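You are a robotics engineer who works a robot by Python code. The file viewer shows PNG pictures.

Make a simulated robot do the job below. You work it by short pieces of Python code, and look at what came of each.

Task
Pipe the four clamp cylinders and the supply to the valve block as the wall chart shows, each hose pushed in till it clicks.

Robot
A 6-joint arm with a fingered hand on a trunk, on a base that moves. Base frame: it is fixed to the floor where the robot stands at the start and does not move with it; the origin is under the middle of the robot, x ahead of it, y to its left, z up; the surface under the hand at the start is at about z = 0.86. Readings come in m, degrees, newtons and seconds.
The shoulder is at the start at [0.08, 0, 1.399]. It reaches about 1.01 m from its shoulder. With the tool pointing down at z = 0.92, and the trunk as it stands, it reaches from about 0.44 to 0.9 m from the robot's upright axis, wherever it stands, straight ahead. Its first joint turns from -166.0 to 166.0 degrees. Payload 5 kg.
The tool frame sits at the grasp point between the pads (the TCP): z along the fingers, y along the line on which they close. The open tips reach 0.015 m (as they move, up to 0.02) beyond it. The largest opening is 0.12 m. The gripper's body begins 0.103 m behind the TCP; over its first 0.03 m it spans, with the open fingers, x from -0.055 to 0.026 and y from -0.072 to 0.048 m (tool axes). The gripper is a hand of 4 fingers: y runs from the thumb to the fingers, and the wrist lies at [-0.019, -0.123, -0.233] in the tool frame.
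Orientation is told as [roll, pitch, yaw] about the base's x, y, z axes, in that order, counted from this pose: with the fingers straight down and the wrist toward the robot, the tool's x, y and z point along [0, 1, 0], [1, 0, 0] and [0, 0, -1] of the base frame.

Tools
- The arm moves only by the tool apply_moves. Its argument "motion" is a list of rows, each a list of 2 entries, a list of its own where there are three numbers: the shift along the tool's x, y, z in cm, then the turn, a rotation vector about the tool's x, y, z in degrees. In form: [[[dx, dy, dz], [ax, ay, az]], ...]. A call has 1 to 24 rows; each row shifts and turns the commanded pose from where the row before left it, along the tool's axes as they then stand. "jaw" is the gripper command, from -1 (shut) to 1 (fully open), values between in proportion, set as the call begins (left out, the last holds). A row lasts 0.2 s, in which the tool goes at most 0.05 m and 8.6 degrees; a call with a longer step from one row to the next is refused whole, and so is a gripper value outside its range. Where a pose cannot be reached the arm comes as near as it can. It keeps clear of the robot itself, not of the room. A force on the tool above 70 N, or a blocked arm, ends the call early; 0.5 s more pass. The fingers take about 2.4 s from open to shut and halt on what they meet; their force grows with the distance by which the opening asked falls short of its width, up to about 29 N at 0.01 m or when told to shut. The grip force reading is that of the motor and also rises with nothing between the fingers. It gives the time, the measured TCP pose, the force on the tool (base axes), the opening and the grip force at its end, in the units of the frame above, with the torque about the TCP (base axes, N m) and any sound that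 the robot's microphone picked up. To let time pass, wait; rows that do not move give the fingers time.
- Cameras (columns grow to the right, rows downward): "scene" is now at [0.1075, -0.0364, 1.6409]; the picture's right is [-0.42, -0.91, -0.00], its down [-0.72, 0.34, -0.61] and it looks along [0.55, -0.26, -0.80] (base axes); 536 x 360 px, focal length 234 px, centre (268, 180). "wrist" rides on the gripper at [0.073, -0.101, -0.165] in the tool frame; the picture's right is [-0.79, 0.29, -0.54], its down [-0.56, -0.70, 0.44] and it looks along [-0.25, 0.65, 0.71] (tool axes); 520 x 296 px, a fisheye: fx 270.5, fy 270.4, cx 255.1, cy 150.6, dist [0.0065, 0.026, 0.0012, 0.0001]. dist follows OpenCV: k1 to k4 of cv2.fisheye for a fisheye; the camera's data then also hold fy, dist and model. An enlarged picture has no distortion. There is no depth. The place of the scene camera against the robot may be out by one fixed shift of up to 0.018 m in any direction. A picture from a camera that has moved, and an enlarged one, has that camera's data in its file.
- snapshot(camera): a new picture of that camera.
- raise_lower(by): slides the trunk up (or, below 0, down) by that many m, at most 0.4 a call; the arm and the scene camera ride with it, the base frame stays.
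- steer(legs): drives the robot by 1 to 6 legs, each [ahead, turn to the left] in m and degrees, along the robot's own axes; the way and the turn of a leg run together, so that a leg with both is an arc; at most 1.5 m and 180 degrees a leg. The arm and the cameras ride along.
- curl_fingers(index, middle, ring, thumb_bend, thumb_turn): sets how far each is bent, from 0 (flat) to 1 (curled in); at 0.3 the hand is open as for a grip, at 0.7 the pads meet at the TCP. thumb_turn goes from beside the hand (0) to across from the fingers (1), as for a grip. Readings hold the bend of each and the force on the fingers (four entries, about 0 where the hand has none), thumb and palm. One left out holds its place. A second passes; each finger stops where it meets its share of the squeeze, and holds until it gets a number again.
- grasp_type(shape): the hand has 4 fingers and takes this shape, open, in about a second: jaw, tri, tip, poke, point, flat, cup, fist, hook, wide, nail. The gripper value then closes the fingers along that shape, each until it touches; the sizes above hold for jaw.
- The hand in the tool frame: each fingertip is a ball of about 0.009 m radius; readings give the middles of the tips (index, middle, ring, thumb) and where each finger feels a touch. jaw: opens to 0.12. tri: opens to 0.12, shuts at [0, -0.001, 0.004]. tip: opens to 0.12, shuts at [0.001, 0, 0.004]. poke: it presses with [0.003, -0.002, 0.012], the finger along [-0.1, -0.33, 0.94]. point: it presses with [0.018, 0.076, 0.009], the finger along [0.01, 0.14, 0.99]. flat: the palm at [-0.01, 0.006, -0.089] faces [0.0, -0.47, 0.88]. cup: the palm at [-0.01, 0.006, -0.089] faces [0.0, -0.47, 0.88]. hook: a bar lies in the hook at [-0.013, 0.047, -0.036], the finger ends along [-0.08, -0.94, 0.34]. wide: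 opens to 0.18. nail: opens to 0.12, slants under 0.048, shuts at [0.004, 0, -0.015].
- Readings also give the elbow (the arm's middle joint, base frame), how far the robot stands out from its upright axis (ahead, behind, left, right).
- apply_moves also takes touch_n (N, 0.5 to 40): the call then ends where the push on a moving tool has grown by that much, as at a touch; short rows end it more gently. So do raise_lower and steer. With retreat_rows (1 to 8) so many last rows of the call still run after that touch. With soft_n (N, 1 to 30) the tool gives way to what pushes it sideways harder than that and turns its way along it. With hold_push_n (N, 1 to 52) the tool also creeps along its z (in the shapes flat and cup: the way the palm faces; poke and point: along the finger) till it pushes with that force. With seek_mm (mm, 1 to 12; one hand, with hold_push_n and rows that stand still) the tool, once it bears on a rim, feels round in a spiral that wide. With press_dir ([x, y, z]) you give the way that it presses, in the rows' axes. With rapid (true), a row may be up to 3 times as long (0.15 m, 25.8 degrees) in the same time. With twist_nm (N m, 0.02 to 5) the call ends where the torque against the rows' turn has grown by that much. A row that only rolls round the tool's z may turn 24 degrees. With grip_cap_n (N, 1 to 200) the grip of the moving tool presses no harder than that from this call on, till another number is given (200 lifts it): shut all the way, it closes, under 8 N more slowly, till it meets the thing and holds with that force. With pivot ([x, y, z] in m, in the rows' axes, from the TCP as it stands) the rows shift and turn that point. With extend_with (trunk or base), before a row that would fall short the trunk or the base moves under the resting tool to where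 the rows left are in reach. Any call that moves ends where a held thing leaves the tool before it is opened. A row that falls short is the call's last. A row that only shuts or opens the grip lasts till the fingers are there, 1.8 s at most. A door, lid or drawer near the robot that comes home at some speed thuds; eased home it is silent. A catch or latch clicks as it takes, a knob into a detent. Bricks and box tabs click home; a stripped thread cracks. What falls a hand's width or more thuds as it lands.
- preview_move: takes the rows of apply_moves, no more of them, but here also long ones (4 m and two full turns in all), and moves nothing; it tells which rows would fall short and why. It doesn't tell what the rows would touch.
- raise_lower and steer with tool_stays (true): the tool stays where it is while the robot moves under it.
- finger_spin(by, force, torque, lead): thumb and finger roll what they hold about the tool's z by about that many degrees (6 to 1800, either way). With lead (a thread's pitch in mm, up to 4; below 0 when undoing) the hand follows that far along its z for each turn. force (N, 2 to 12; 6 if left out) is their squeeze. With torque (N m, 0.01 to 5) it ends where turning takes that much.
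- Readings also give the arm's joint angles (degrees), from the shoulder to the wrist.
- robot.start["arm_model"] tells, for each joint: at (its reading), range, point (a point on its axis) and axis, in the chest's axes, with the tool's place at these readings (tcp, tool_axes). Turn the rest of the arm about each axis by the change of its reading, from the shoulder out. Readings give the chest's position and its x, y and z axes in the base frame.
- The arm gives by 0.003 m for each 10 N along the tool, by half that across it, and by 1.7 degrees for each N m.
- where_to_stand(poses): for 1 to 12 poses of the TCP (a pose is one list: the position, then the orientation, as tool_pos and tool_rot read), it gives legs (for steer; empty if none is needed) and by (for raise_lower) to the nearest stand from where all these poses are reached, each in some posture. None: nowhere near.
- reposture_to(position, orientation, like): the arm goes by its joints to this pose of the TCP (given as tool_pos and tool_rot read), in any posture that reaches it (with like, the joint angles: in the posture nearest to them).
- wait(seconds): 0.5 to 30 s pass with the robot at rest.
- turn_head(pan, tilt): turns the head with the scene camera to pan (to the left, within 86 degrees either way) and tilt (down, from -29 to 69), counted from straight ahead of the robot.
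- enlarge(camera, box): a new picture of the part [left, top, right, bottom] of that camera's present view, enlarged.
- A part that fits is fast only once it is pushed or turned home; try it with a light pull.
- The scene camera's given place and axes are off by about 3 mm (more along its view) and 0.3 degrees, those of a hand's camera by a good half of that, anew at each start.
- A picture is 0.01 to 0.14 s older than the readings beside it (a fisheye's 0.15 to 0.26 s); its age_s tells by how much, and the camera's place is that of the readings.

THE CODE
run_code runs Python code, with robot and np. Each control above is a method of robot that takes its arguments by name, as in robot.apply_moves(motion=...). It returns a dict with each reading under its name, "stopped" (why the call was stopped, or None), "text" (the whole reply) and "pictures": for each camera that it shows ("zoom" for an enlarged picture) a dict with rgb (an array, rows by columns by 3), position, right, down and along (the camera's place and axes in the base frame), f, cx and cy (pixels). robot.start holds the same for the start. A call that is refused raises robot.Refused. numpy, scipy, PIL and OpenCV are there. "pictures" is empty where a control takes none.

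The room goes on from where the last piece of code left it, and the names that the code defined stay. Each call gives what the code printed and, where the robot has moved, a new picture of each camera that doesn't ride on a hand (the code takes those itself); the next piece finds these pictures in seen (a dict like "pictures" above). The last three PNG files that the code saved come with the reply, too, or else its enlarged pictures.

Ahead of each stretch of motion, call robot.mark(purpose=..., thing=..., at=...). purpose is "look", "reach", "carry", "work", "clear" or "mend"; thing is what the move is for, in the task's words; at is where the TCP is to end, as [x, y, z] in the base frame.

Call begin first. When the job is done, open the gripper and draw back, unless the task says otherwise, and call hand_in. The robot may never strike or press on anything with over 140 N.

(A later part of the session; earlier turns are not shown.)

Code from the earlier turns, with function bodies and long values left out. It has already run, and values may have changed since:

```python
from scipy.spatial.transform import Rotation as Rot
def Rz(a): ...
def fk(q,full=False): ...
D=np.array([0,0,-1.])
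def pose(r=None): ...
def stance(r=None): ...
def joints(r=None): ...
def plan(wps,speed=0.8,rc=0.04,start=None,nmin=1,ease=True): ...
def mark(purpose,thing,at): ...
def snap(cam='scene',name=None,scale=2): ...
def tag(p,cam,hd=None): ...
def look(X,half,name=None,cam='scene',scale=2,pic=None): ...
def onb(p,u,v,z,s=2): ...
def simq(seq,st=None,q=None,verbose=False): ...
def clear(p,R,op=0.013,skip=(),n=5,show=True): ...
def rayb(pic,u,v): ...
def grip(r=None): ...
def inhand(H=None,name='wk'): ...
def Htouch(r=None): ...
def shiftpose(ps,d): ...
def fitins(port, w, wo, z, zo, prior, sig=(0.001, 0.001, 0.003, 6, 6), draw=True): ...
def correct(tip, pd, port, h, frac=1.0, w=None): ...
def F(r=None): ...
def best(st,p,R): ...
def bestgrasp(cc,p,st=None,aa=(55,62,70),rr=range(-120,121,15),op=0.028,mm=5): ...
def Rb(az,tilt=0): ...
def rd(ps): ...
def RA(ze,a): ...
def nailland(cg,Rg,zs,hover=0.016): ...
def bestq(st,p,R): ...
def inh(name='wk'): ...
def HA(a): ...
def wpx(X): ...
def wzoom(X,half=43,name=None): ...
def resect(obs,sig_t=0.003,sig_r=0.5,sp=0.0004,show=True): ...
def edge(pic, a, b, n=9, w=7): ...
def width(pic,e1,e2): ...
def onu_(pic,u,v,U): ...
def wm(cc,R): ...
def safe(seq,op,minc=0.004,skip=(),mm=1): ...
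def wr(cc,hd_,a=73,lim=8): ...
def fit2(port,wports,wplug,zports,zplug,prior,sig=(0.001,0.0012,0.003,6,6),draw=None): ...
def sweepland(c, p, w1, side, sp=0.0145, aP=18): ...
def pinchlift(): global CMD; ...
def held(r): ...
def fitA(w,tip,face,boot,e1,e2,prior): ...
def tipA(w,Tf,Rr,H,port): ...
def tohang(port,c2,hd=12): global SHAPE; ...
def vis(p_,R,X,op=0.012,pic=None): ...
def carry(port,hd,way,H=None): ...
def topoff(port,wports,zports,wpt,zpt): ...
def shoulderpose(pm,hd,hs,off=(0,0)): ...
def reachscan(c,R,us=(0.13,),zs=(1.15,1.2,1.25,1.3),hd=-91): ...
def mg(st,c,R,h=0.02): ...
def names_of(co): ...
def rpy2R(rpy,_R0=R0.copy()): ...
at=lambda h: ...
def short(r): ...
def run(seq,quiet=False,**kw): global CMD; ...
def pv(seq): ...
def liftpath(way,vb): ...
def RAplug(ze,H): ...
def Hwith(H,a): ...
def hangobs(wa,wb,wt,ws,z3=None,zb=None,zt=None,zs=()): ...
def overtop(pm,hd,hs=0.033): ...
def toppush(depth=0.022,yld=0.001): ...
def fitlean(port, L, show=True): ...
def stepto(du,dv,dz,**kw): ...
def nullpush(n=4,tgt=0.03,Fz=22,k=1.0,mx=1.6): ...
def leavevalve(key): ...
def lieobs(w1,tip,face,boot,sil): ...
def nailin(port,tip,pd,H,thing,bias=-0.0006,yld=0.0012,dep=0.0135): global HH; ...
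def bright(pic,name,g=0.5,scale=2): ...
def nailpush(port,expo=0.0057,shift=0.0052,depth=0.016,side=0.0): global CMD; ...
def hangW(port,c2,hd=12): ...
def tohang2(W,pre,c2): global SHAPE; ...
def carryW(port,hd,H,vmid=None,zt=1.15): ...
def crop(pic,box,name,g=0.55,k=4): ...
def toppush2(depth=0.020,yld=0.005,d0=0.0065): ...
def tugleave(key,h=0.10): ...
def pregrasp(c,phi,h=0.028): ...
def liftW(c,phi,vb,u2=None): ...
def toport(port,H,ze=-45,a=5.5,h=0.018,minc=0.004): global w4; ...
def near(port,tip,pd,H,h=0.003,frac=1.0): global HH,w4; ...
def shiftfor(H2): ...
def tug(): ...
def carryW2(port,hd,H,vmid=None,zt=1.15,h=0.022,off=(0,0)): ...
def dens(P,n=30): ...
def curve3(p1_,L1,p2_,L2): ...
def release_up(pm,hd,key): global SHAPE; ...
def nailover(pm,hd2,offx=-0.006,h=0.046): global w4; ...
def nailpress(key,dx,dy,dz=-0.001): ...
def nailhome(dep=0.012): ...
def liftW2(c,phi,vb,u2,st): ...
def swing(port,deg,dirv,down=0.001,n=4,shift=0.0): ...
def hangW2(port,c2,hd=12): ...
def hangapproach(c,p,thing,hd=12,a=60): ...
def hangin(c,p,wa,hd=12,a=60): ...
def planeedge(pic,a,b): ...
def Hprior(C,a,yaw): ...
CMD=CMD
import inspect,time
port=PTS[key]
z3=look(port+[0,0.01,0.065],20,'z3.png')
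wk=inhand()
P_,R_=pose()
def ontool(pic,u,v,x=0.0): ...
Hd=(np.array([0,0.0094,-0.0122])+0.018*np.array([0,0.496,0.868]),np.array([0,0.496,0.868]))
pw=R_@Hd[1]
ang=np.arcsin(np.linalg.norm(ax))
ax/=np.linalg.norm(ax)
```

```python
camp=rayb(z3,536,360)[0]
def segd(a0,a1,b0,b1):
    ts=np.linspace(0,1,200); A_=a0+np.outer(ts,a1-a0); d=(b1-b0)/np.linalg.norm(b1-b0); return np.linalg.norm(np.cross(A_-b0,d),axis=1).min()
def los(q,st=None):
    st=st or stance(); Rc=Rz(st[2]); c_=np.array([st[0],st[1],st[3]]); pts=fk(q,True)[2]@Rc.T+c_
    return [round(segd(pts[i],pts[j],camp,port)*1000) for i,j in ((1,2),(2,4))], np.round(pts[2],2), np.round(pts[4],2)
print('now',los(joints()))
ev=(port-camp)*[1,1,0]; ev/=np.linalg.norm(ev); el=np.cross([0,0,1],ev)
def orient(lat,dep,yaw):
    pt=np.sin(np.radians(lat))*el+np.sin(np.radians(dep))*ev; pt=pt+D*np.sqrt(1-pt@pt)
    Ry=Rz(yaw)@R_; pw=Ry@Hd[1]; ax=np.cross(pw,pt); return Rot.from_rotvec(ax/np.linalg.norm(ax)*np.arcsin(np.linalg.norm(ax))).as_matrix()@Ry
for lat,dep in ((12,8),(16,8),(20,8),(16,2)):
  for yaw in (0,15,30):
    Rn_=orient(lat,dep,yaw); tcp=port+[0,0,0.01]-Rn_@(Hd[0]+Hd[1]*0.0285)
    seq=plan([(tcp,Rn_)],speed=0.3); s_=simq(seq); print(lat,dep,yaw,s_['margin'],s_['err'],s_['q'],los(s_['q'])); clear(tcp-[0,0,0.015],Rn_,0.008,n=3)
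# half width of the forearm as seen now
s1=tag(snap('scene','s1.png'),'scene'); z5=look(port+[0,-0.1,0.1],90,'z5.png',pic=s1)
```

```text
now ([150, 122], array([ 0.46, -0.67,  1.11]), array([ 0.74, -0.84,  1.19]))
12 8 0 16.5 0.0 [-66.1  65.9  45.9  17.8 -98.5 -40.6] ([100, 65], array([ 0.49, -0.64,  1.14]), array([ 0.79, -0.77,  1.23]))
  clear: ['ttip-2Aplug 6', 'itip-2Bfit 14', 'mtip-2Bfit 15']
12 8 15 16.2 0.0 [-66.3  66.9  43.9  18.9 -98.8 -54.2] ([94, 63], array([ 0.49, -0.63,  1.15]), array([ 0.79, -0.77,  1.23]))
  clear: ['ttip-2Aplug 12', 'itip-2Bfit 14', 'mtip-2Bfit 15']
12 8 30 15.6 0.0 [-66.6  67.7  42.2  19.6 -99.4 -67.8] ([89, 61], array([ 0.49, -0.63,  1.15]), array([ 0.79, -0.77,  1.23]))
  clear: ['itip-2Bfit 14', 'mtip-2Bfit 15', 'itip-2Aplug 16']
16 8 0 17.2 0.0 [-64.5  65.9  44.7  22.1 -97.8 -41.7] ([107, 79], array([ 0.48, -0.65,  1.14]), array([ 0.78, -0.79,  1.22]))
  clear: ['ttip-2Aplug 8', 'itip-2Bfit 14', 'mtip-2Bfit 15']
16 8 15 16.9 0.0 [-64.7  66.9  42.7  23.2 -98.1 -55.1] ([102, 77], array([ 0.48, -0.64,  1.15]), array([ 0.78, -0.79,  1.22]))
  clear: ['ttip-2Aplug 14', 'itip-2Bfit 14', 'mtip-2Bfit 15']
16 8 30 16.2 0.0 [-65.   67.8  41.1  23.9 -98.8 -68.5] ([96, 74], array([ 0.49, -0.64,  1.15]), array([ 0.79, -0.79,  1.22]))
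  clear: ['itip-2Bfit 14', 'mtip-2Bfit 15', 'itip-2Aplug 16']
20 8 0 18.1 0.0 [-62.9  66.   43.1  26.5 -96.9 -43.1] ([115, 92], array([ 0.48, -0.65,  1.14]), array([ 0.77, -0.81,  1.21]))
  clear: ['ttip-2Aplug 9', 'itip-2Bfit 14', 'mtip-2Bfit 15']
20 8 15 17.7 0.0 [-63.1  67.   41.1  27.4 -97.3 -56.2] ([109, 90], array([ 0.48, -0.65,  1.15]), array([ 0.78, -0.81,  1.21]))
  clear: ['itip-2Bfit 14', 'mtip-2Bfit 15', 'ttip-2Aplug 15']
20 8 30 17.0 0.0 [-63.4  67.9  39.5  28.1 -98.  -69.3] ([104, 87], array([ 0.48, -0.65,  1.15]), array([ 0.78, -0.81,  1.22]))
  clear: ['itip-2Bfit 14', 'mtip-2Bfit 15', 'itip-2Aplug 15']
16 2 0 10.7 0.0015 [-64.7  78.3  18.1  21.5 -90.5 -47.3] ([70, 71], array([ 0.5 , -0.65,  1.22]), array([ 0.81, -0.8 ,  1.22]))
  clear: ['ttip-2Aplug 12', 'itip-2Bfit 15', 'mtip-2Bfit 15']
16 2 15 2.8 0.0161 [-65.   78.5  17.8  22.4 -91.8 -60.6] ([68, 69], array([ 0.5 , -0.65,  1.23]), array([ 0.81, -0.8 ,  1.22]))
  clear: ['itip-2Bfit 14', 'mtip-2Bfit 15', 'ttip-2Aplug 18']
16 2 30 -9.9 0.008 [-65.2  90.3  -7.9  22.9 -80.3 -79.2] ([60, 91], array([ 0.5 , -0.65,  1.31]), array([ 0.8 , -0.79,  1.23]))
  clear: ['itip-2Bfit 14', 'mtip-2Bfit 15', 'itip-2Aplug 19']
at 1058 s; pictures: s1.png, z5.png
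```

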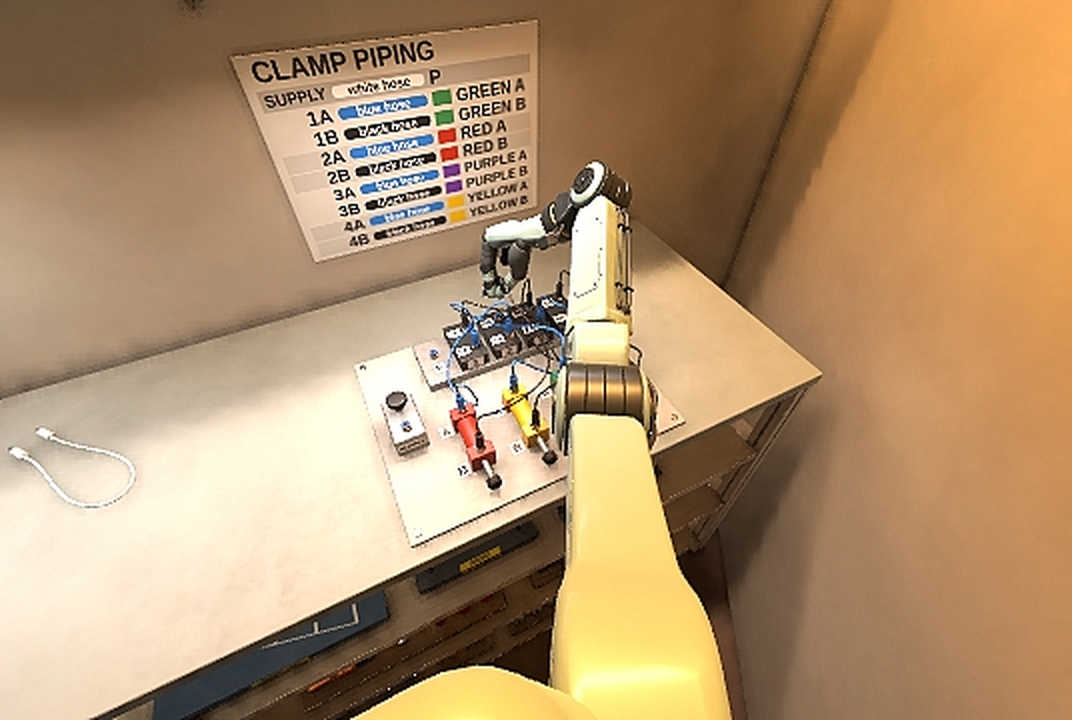

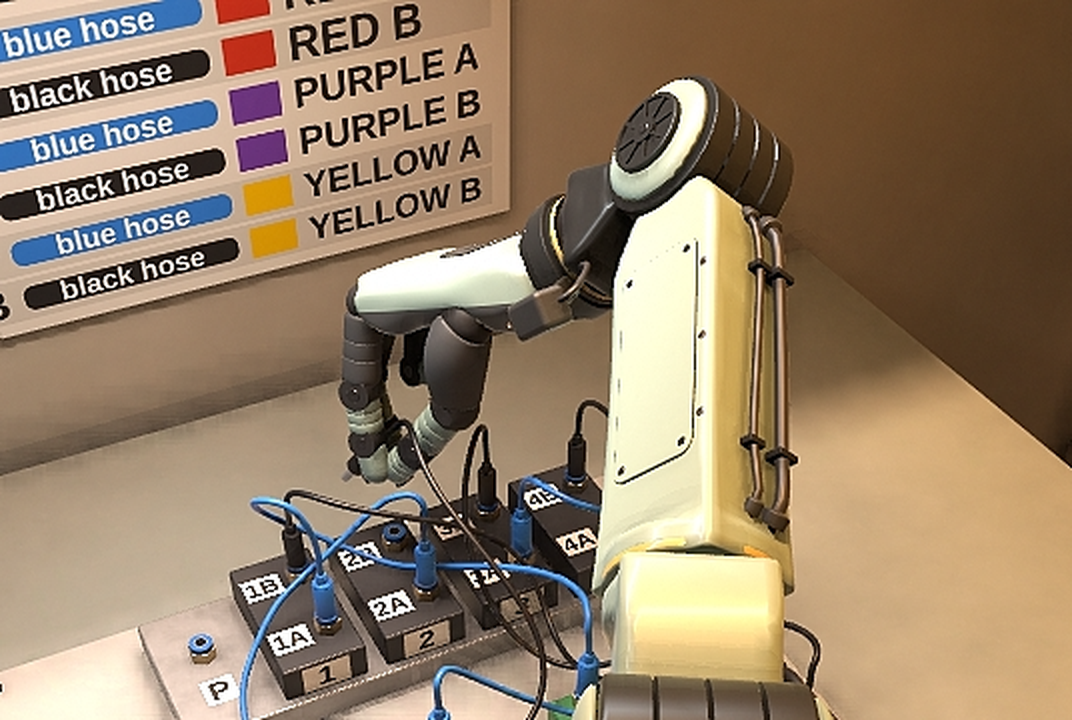

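```python
Rn_=orient(13,8,15); tcp=port+[0,0,0.016]-Rn_@(Hd[0]+Hd[1]*0.0285)
seq=plan([(tcp,Rn_)],speed=0.3); safe(seq,0.008,minc=0.004); pv(seq)
mark('mend','free end of the black hose into 2B',tcp-[0,0,0.022])
r=run(seq+[seq[-1]]); grip(r); time.sleep(0.4)
z3=look(port+[0,0,0.025],16,'z3.png'); crop(z3,[0,0,1072,720],'z3.png',0.6,1)
wk=inhand(); crop(wk,[0,0,1040,1040],'wk.png',0.5,1)
```

```text
{'n': 13, 'margin': 15.8, 'err': 0.0, 'step': 2.1, 'elbowz': 1.111, 'wristz': 1.233, 'wall': 0.321, 'q': array([-65.9,  67.3,  43.8,  20. , -99.2, -54.2])}
  min clearance 18 mm itip-2Aplug at row 12 of 13
every row is in reach
t 1061.3 p [ 0.8266 -0.722   0.9768] F [-0.9  0.3  0.7] grip 4.9 q [-65.9  67.6  42.8  19.9 -98.5 -54.2] stop: None []
  err mm [ 1.  -0.4 -0.6] deg 0.09
  t 1061.3 open 0.0 ff 0.0 0.2 0.0 palm 0.0 grip 4.9 | [10.8  4.2  4. ] | [-11.    4.4   3. ] | [ 0.6 -5.5  0.7]  []
at 1061 s; pictures: scene, z3.png, wk.png
```

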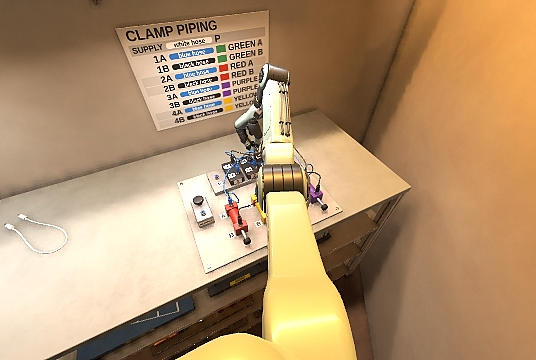

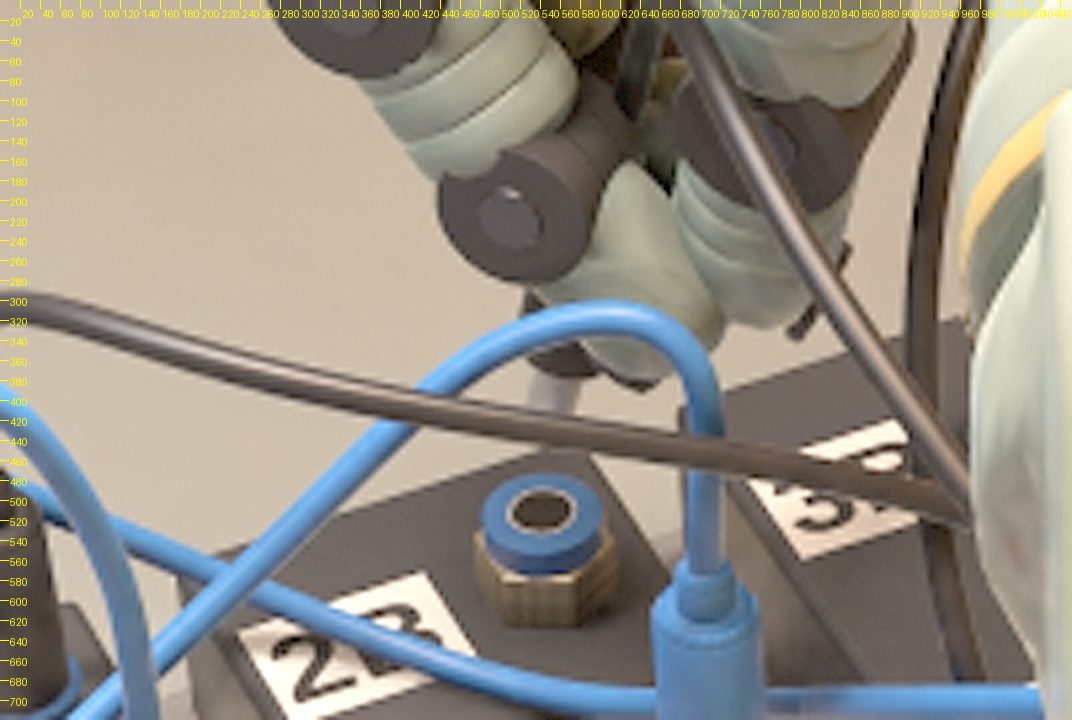

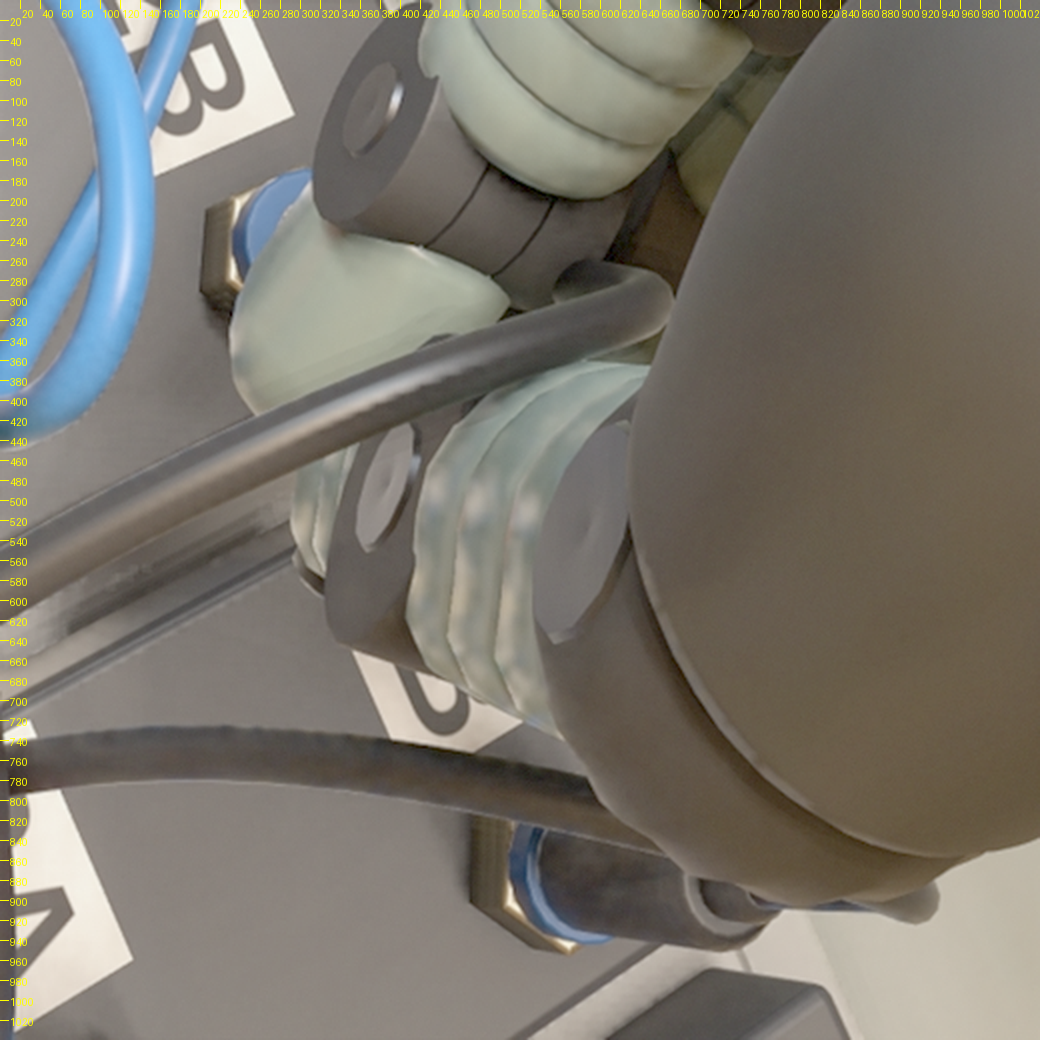

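```python
z6=look(port+[0,0,0.012],9,'z6.png'); crop(z6,[0,0,1072,720],'z6.png',0.6,1)
for q in [(545,420),(560,360),(543,510)]: print(q,ontool(z3,*q),ontool(z3,*q,-0.005)[0],ontool(z3,*q,0.005)[0])
print('index tip',ontool(z3,648,315,0.011))
print(onb(z3,543,510,port[2])-port)
P1,R1=pose(); print('port in tool',np.round(R1.T@(port-P1)*1000,1))
```

```text
(545, 420) (array([ 0. , 32.3, 29.2]), array([-0.63,  0.57,  0.52])) [-5.  36.8 33.3] [ 5.  27.8 25.1]
(560, 360) (array([ 0. , 27.1, 19.9]), array([-0.64,  0.57,  0.51])) [-5.  31.6 23.9] [ 5.  22.6 15.9]
(543, 510) (array([ 0., 37., 43.]), array([-0.63,  0.57,  0.53])) [-5.  41.6 47.3] [ 5.  32.5 38.8]
index tip (array([11. ,  2.4,  3. ]), array([-0.65,  0.56,  0.51]))
[0.0013 0.0002 0.    ]
port in tool [ 0.8 35.7 43.2]
at 1061 s; pictures: z6.png
```

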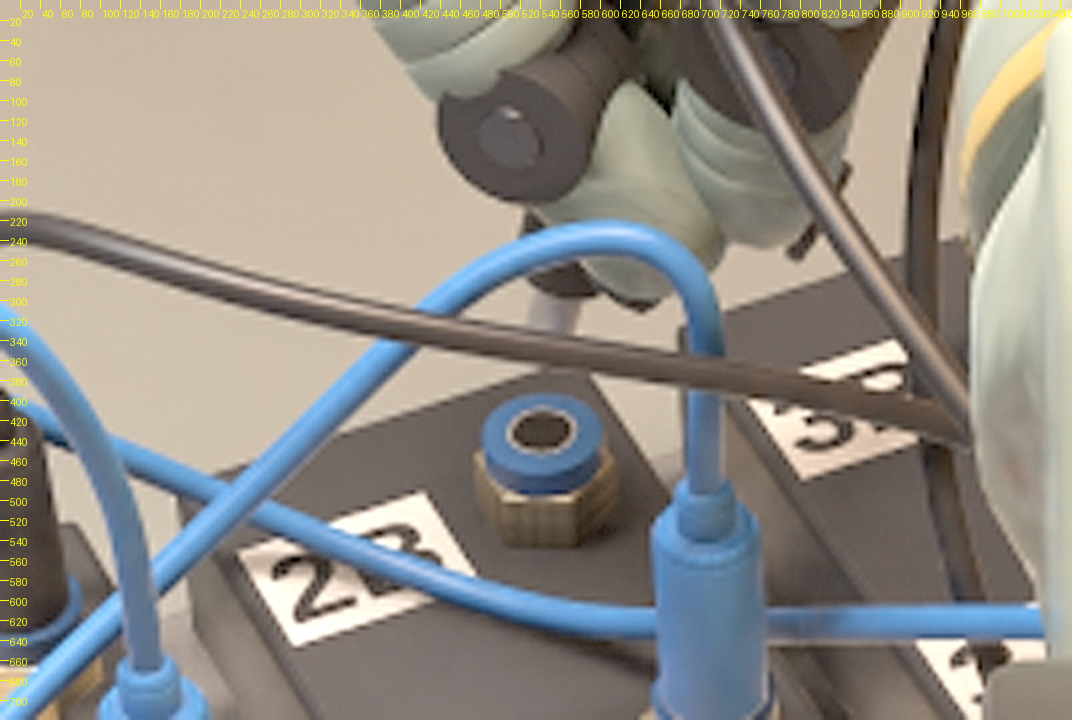

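```python
def tipray(pic,u,v,x=0.0):
    o,d=rayb(pic,u,v); P_,R_=pose(); t=(x-R_[:,0]@(o-P_))/(R_[:,0]@d); return o+d*t
tp=tipray(z3,545,420); tgp=onb(z3,543,510,port[2]+0.0035); dv_=tgp-tp; print(tp-port,dv_)
seq=plan([(CMD[0]+dv_,CMD[1])],speed=0.1); safe(seq,0.008,minc=0.004)
r=run(seq+[seq[-1]]); grip(r); time.sleep(0.4)
z3=look(port+[0,0,0.025],16,'z3.png'); crop(z3,[380,300,720,640],'z3.png',0.6,3)
wk=inhand(); crop(wk,[0,0,1040,1040],'wk.png',0.5,1)
```

```text
[ 0.0007 -0.0007  0.0144] [-0.003   0.0023 -0.0109]
{'n': 4, 'margin': 15.9, 'err': 0.0, 'step': 0.8, 'elbowz': 1.137, 'wristz': 1.231, 'wall': 0.321, 'q': array([-66. ,  65.6,  45.4,  20. , -99.1, -54.1])}
  min clearance 10 mm ttip-2Aplug at row 3 of 4
t 1062.6 p [ 0.8244 -0.7183  0.967 ] F [-0.3 -0.1 -0.2] grip 5.4 q [-66.   66.1  44.5  19.9 -98.5 -54.1] stop: None []
  err mm [1.8 1.  0.5] deg 0.15
  t 1062.6 open 0.0 ff 0.1 0.2 0.0 palm 0.0 grip 5.4 | [10.8  4.2  4. ] | [-11.    4.4   3. ] | [ 0.6 -5.5  0.7]  []
at 1063 s; pictures: scene, z3.png, wk.png
```

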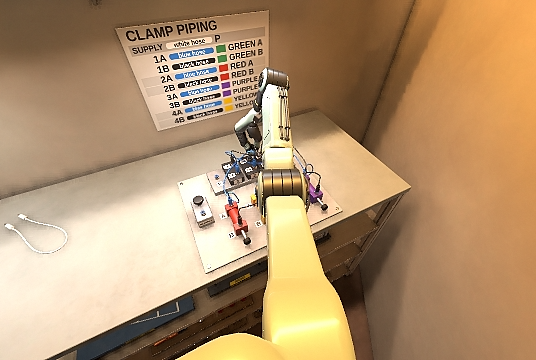

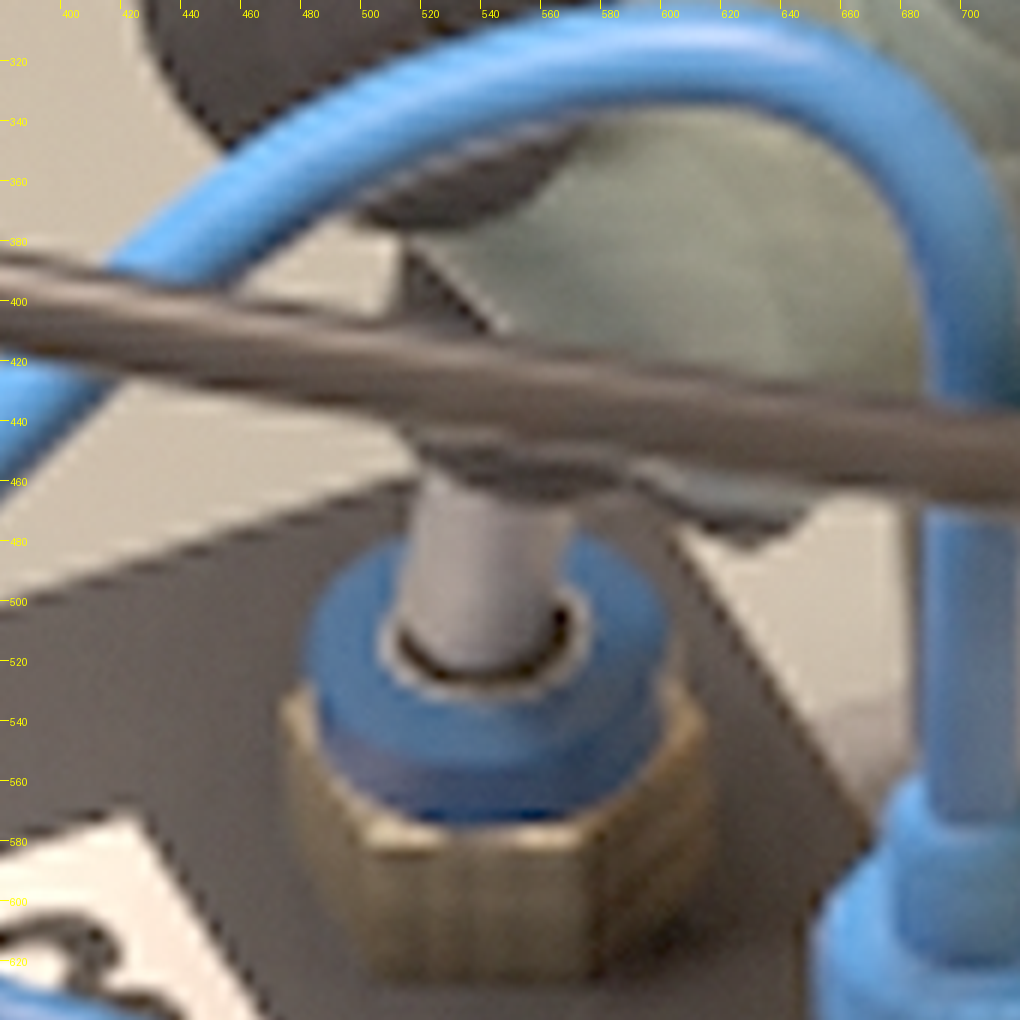

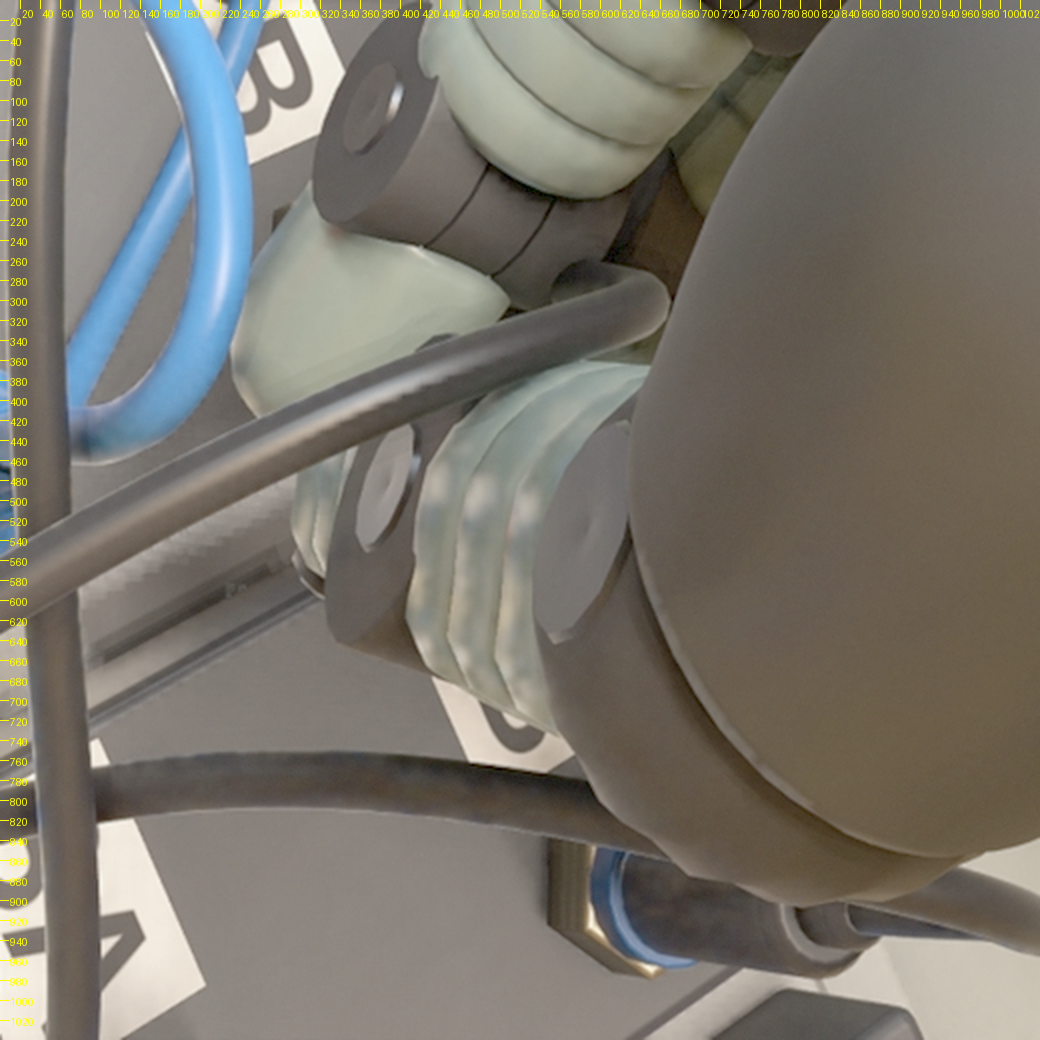

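```python
o_,dray=rayb(z3,542,511); cor=tipray(z3,542,511); o2,d2=rayb(z3,538,504); t=(cor-o2)@d2; cor=cor-(o2+d2*t); print(cor,dray)
p0_=CMD[0].copy(); Rq=CMD[1]
seq=[(p0_+cor+dray*s_,Rq) for s_ in (0.001,0.003,0.005,0.007,0.007)]; safe(seq,0.008,minc=0.004)
mark('work','free end of the black hose into 2B',seq[-1][0])
r=run(seq,touch_n=4); grip(r); time.sleep(0.4)
z3=look(port+[0,0,0.025],16,'z3.png'); crop(z3,[380,300,720,640],'z3.png',0.6,3)
wk=inhand(); crop(wk,[0,0,1040,1040],'wk.png',0.5,1)
```

```text
[-0.0007 -0.0002 -0.0006] [ 0.7026 -0.2635 -0.661 ]
{'n': 5, 'margin': 16.0, 'err': 0.0, 'step': 0.9, 'elbowz': 1.136, 'wristz': 1.221, 'wall': 0.32, 'q': array([-66. ,  66.5,  42.6,  19.9, -97.3, -54.8])}
  min clearance 10 mm ttip-2Aplug at row 0 of 5
t 1063.8 p [ 0.8272 -0.7221  0.9606] F [-0.1 -0.2  0. ] grip 5.5 q [-65.9  67.2  41.   19.8 -96.4 -54.9] stop: None []
  err mm [ 0.4 -0.7 -0.6] deg 0.12
  t 1063.8 open 0.0 ff 0.0 0.2 0.0 palm 0.0 grip 5.5 | [10.8  4.2  4. ] | [-11.    4.4   3. ] | [ 0.6 -5.5  0.7]  []
at 1064 s; pictures: scene, z3.png, wk.png
```

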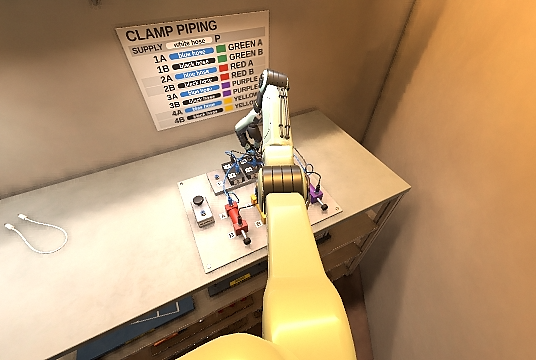

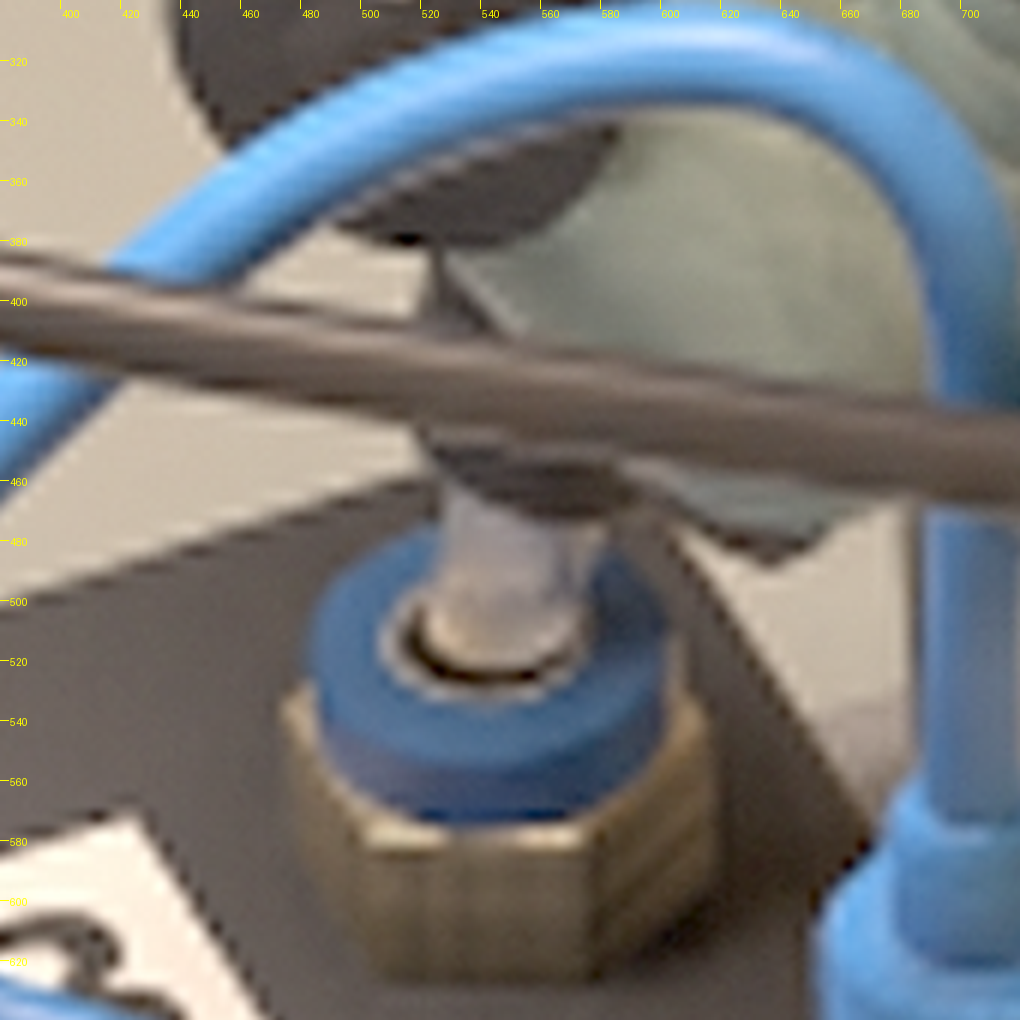

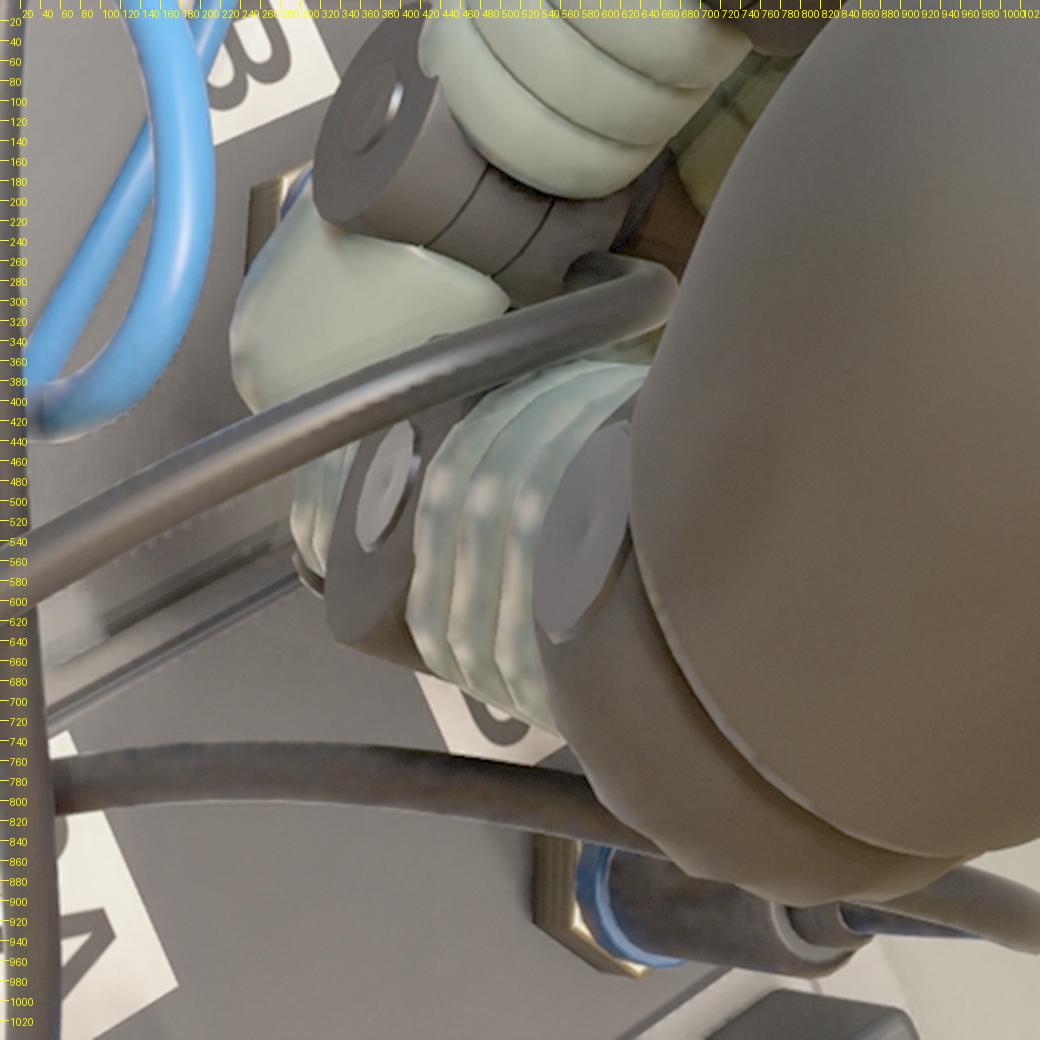

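```python
p0_=CMD[0].copy(); sh=-ev*0.0017+el*0.0009
seq=[(p0_+sh*0.6,Rq),(p0_+sh,Rq),(p0_+sh+[0,0,-0.001],Rq),(p0_+sh+[0,0,-0.001],Rq)]
pa=pose()[0]; r=run(seq,touch_n=4); grip(r); print(np.round((pose()[0]-pa)*1000,1)); time.sleep(0.4)
z3=look(port+[0,0,0.025],16,'z3.png'); crop(z3,[380,300,720,640],'z3.png',0.6,3)
wk=inhand(); crop(wk,[0,0,1040,1040],'wk.png',0.5,1)
```

```text
t 1064.9 p [ 0.8255 -0.7221  0.9602] F [-0.1 -0.1  0.8] grip 5.4 q [-66.   66.6  42.3  19.9 -96.9 -54.7] stop: None []
  err mm [-0.1 -2.3 -0. ] deg 0.17
  t 1064.9 open 0.0 ff 0.0 0.3 0.0 palm 0.0 grip 5.4 | [10.8  4.2  4. ] | [-11.    4.4   3. ] | [ 0.6 -5.5  0.7]  []
[-1.7 -0.1 -0.4]
at 1065 s; pictures: scene, z3.png, wk.png
```

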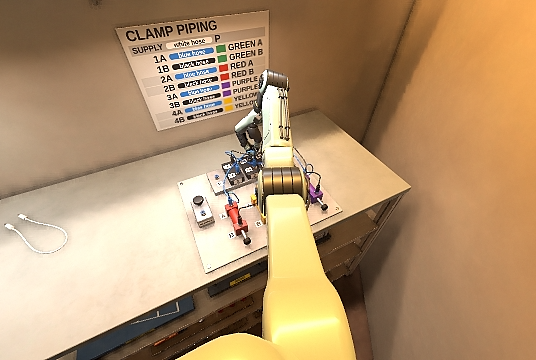

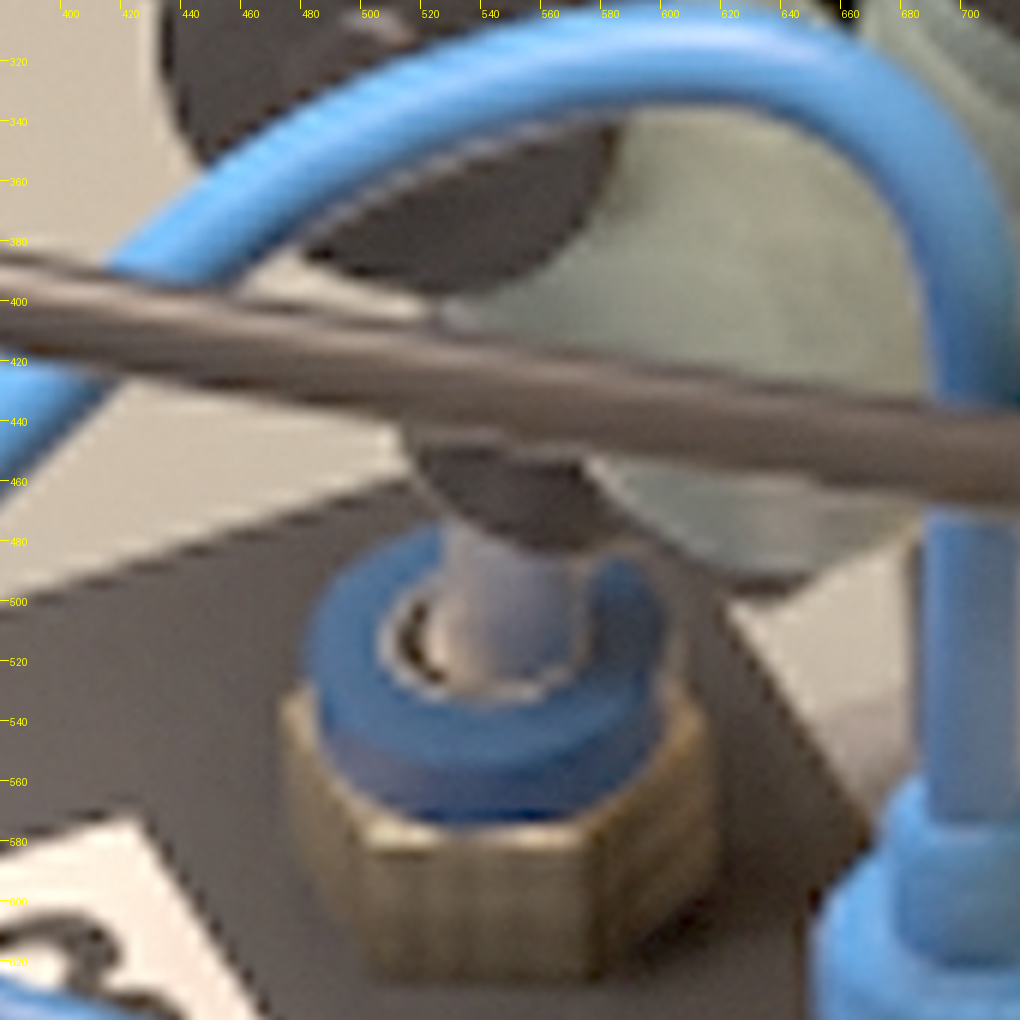

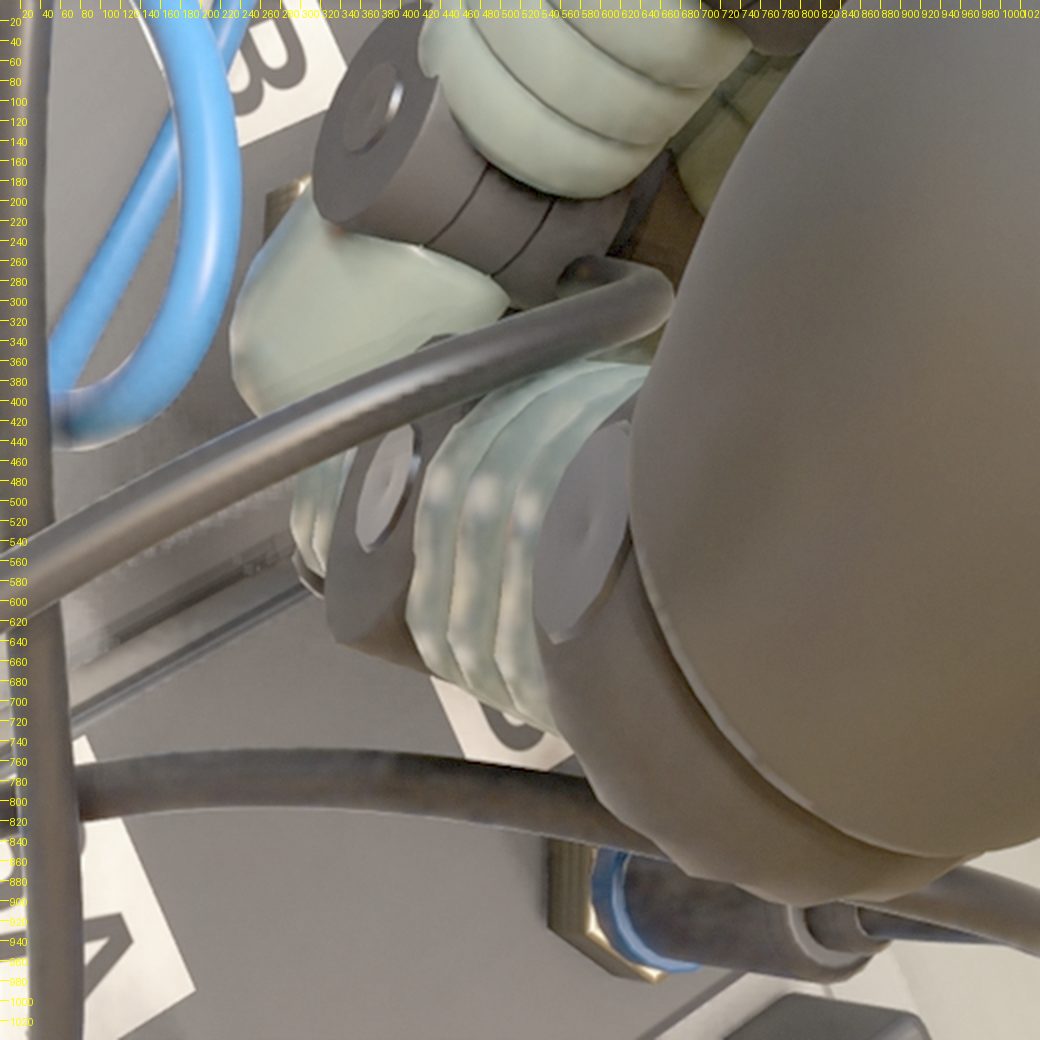

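```python
p0_=CMD[0].copy()
seq=[(p0_+el*a_+ev*b_+[0,0,-d_],Rq) for a_,b_,d_ in ((0.0012,0.0003,0),(0.0018,0.0006,0.001),(0.0024,0.001,0.0025),(0.003,0.0014,0.004),(0.003,0.0014,0.004))]
pa=pose()[0]; r=run(seq,touch_n=3); grip(r); print(np.round((pose()[0]-pa)*1000,1)); time.sleep(0.4)
z3=look(port+[0,0,0.025],16,'z3.png'); crop(z3,[380,300,720,640],'z3.png',0.6,3)
wk=inhand(); crop(wk,[0,0,1040,1040],'wk.png',0.5,1)
```

```text
t 1066.3 p [ 0.8277 -0.7182  0.9593] F [ 0.  -0.5  0.6] grip 8.3 q [-66.2  66.5  42.2  19.8 -96.7 -54.5] stop: stopped in row 4: the force on the tool changed by as much as was asked; the commanded pose now lies on the row's line, as far along as the tool got []
  err mm [-0.2 -0.6  3.1] deg 0.17
  t 1066.3 open 0.0 ff 0.0 0.1 0.1 palm 0.0 grip 8.3 | [11.1  3.1  3.6] | [-11.    4.4   3. ] | [ 1.  -4.1  0.9] stopped in row 4: the force on the tool changed by as much as was asked; the commanded pose now lies on the row's line, as far along as the tool got []
[ 2.2  4.  -0.9]
at 1066 s; pictures: scene, z3.png, wk.png
```

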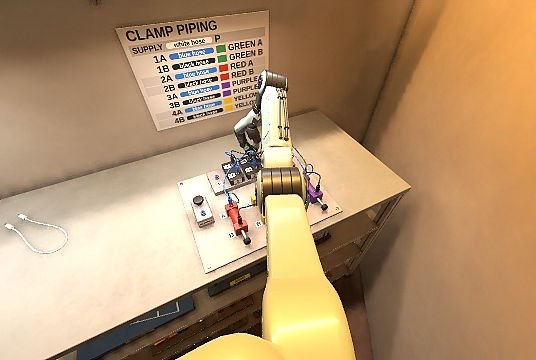

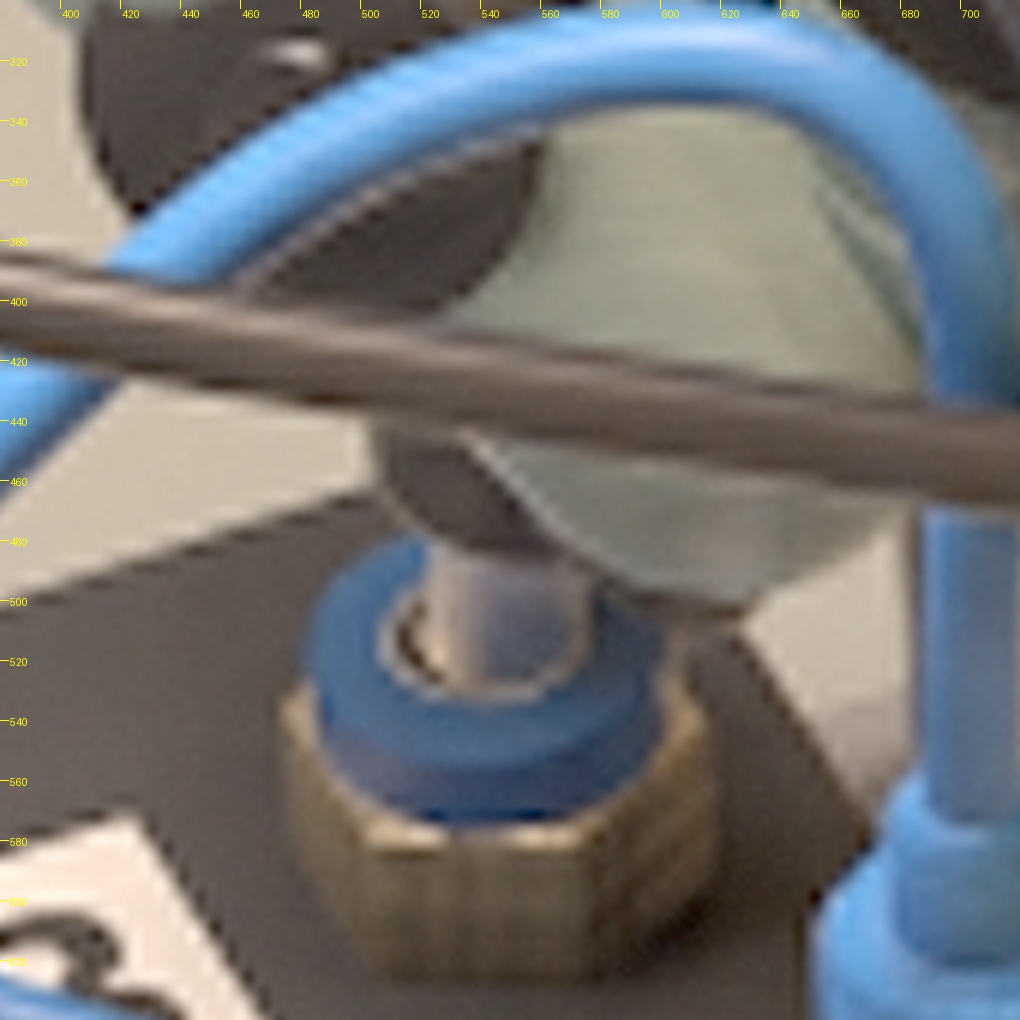

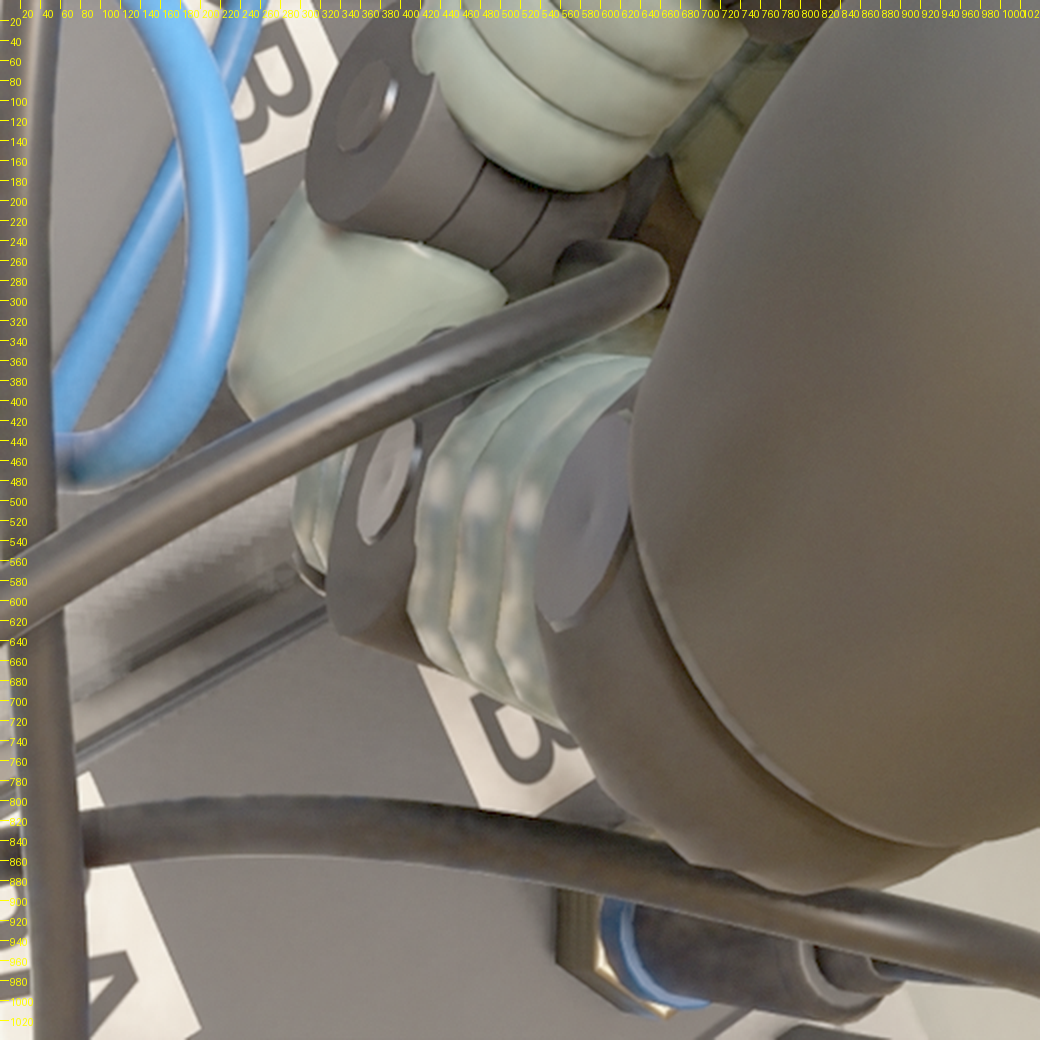

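```python
p0_=CMD[0].copy()
seq=[(p0_+el*a_+ev*b_+[0,0,-d_],Rq) for a_,b_,d_ in ((0.0003,0,-0.0008),(0.0008,0,-0.001),(0.001,0,-0.001))]
pa=pose()[0]; r=run(seq); grip(r); print(np.round((pose()[0]-pa)*1000,1)); time.sleep(0.4)
z3=look(port+[0,0,0.025],16,'z3.png'); crop(z3,[380,300,720,640],'z3.png',0.6,3)
wk=inhand(); crop(wk,[0,0,1040,1040],'wk.png',0.5,1)
```

```text
t 1067.2 p [ 0.826  -0.7189  0.9596] F [-0.3 -0.4  0.4] grip 5.6 q [-66.2  66.4  42.6  19.8 -97.  -54.4] stop: None []
  err mm [-2.1 -1.7 -0.7] deg 0.17
  t 1067.2 open 0.0 ff 0.0 0.1 0.1 palm 0.1 grip 5.6 | [10.9  4.3  4. ] | [-10.9   4.1   3.5] | [ 0.3 -4.5  2.4]  []
[-1.8 -0.7  0.3]
at 1067 s; pictures: scene, z3.png, wk.png
```

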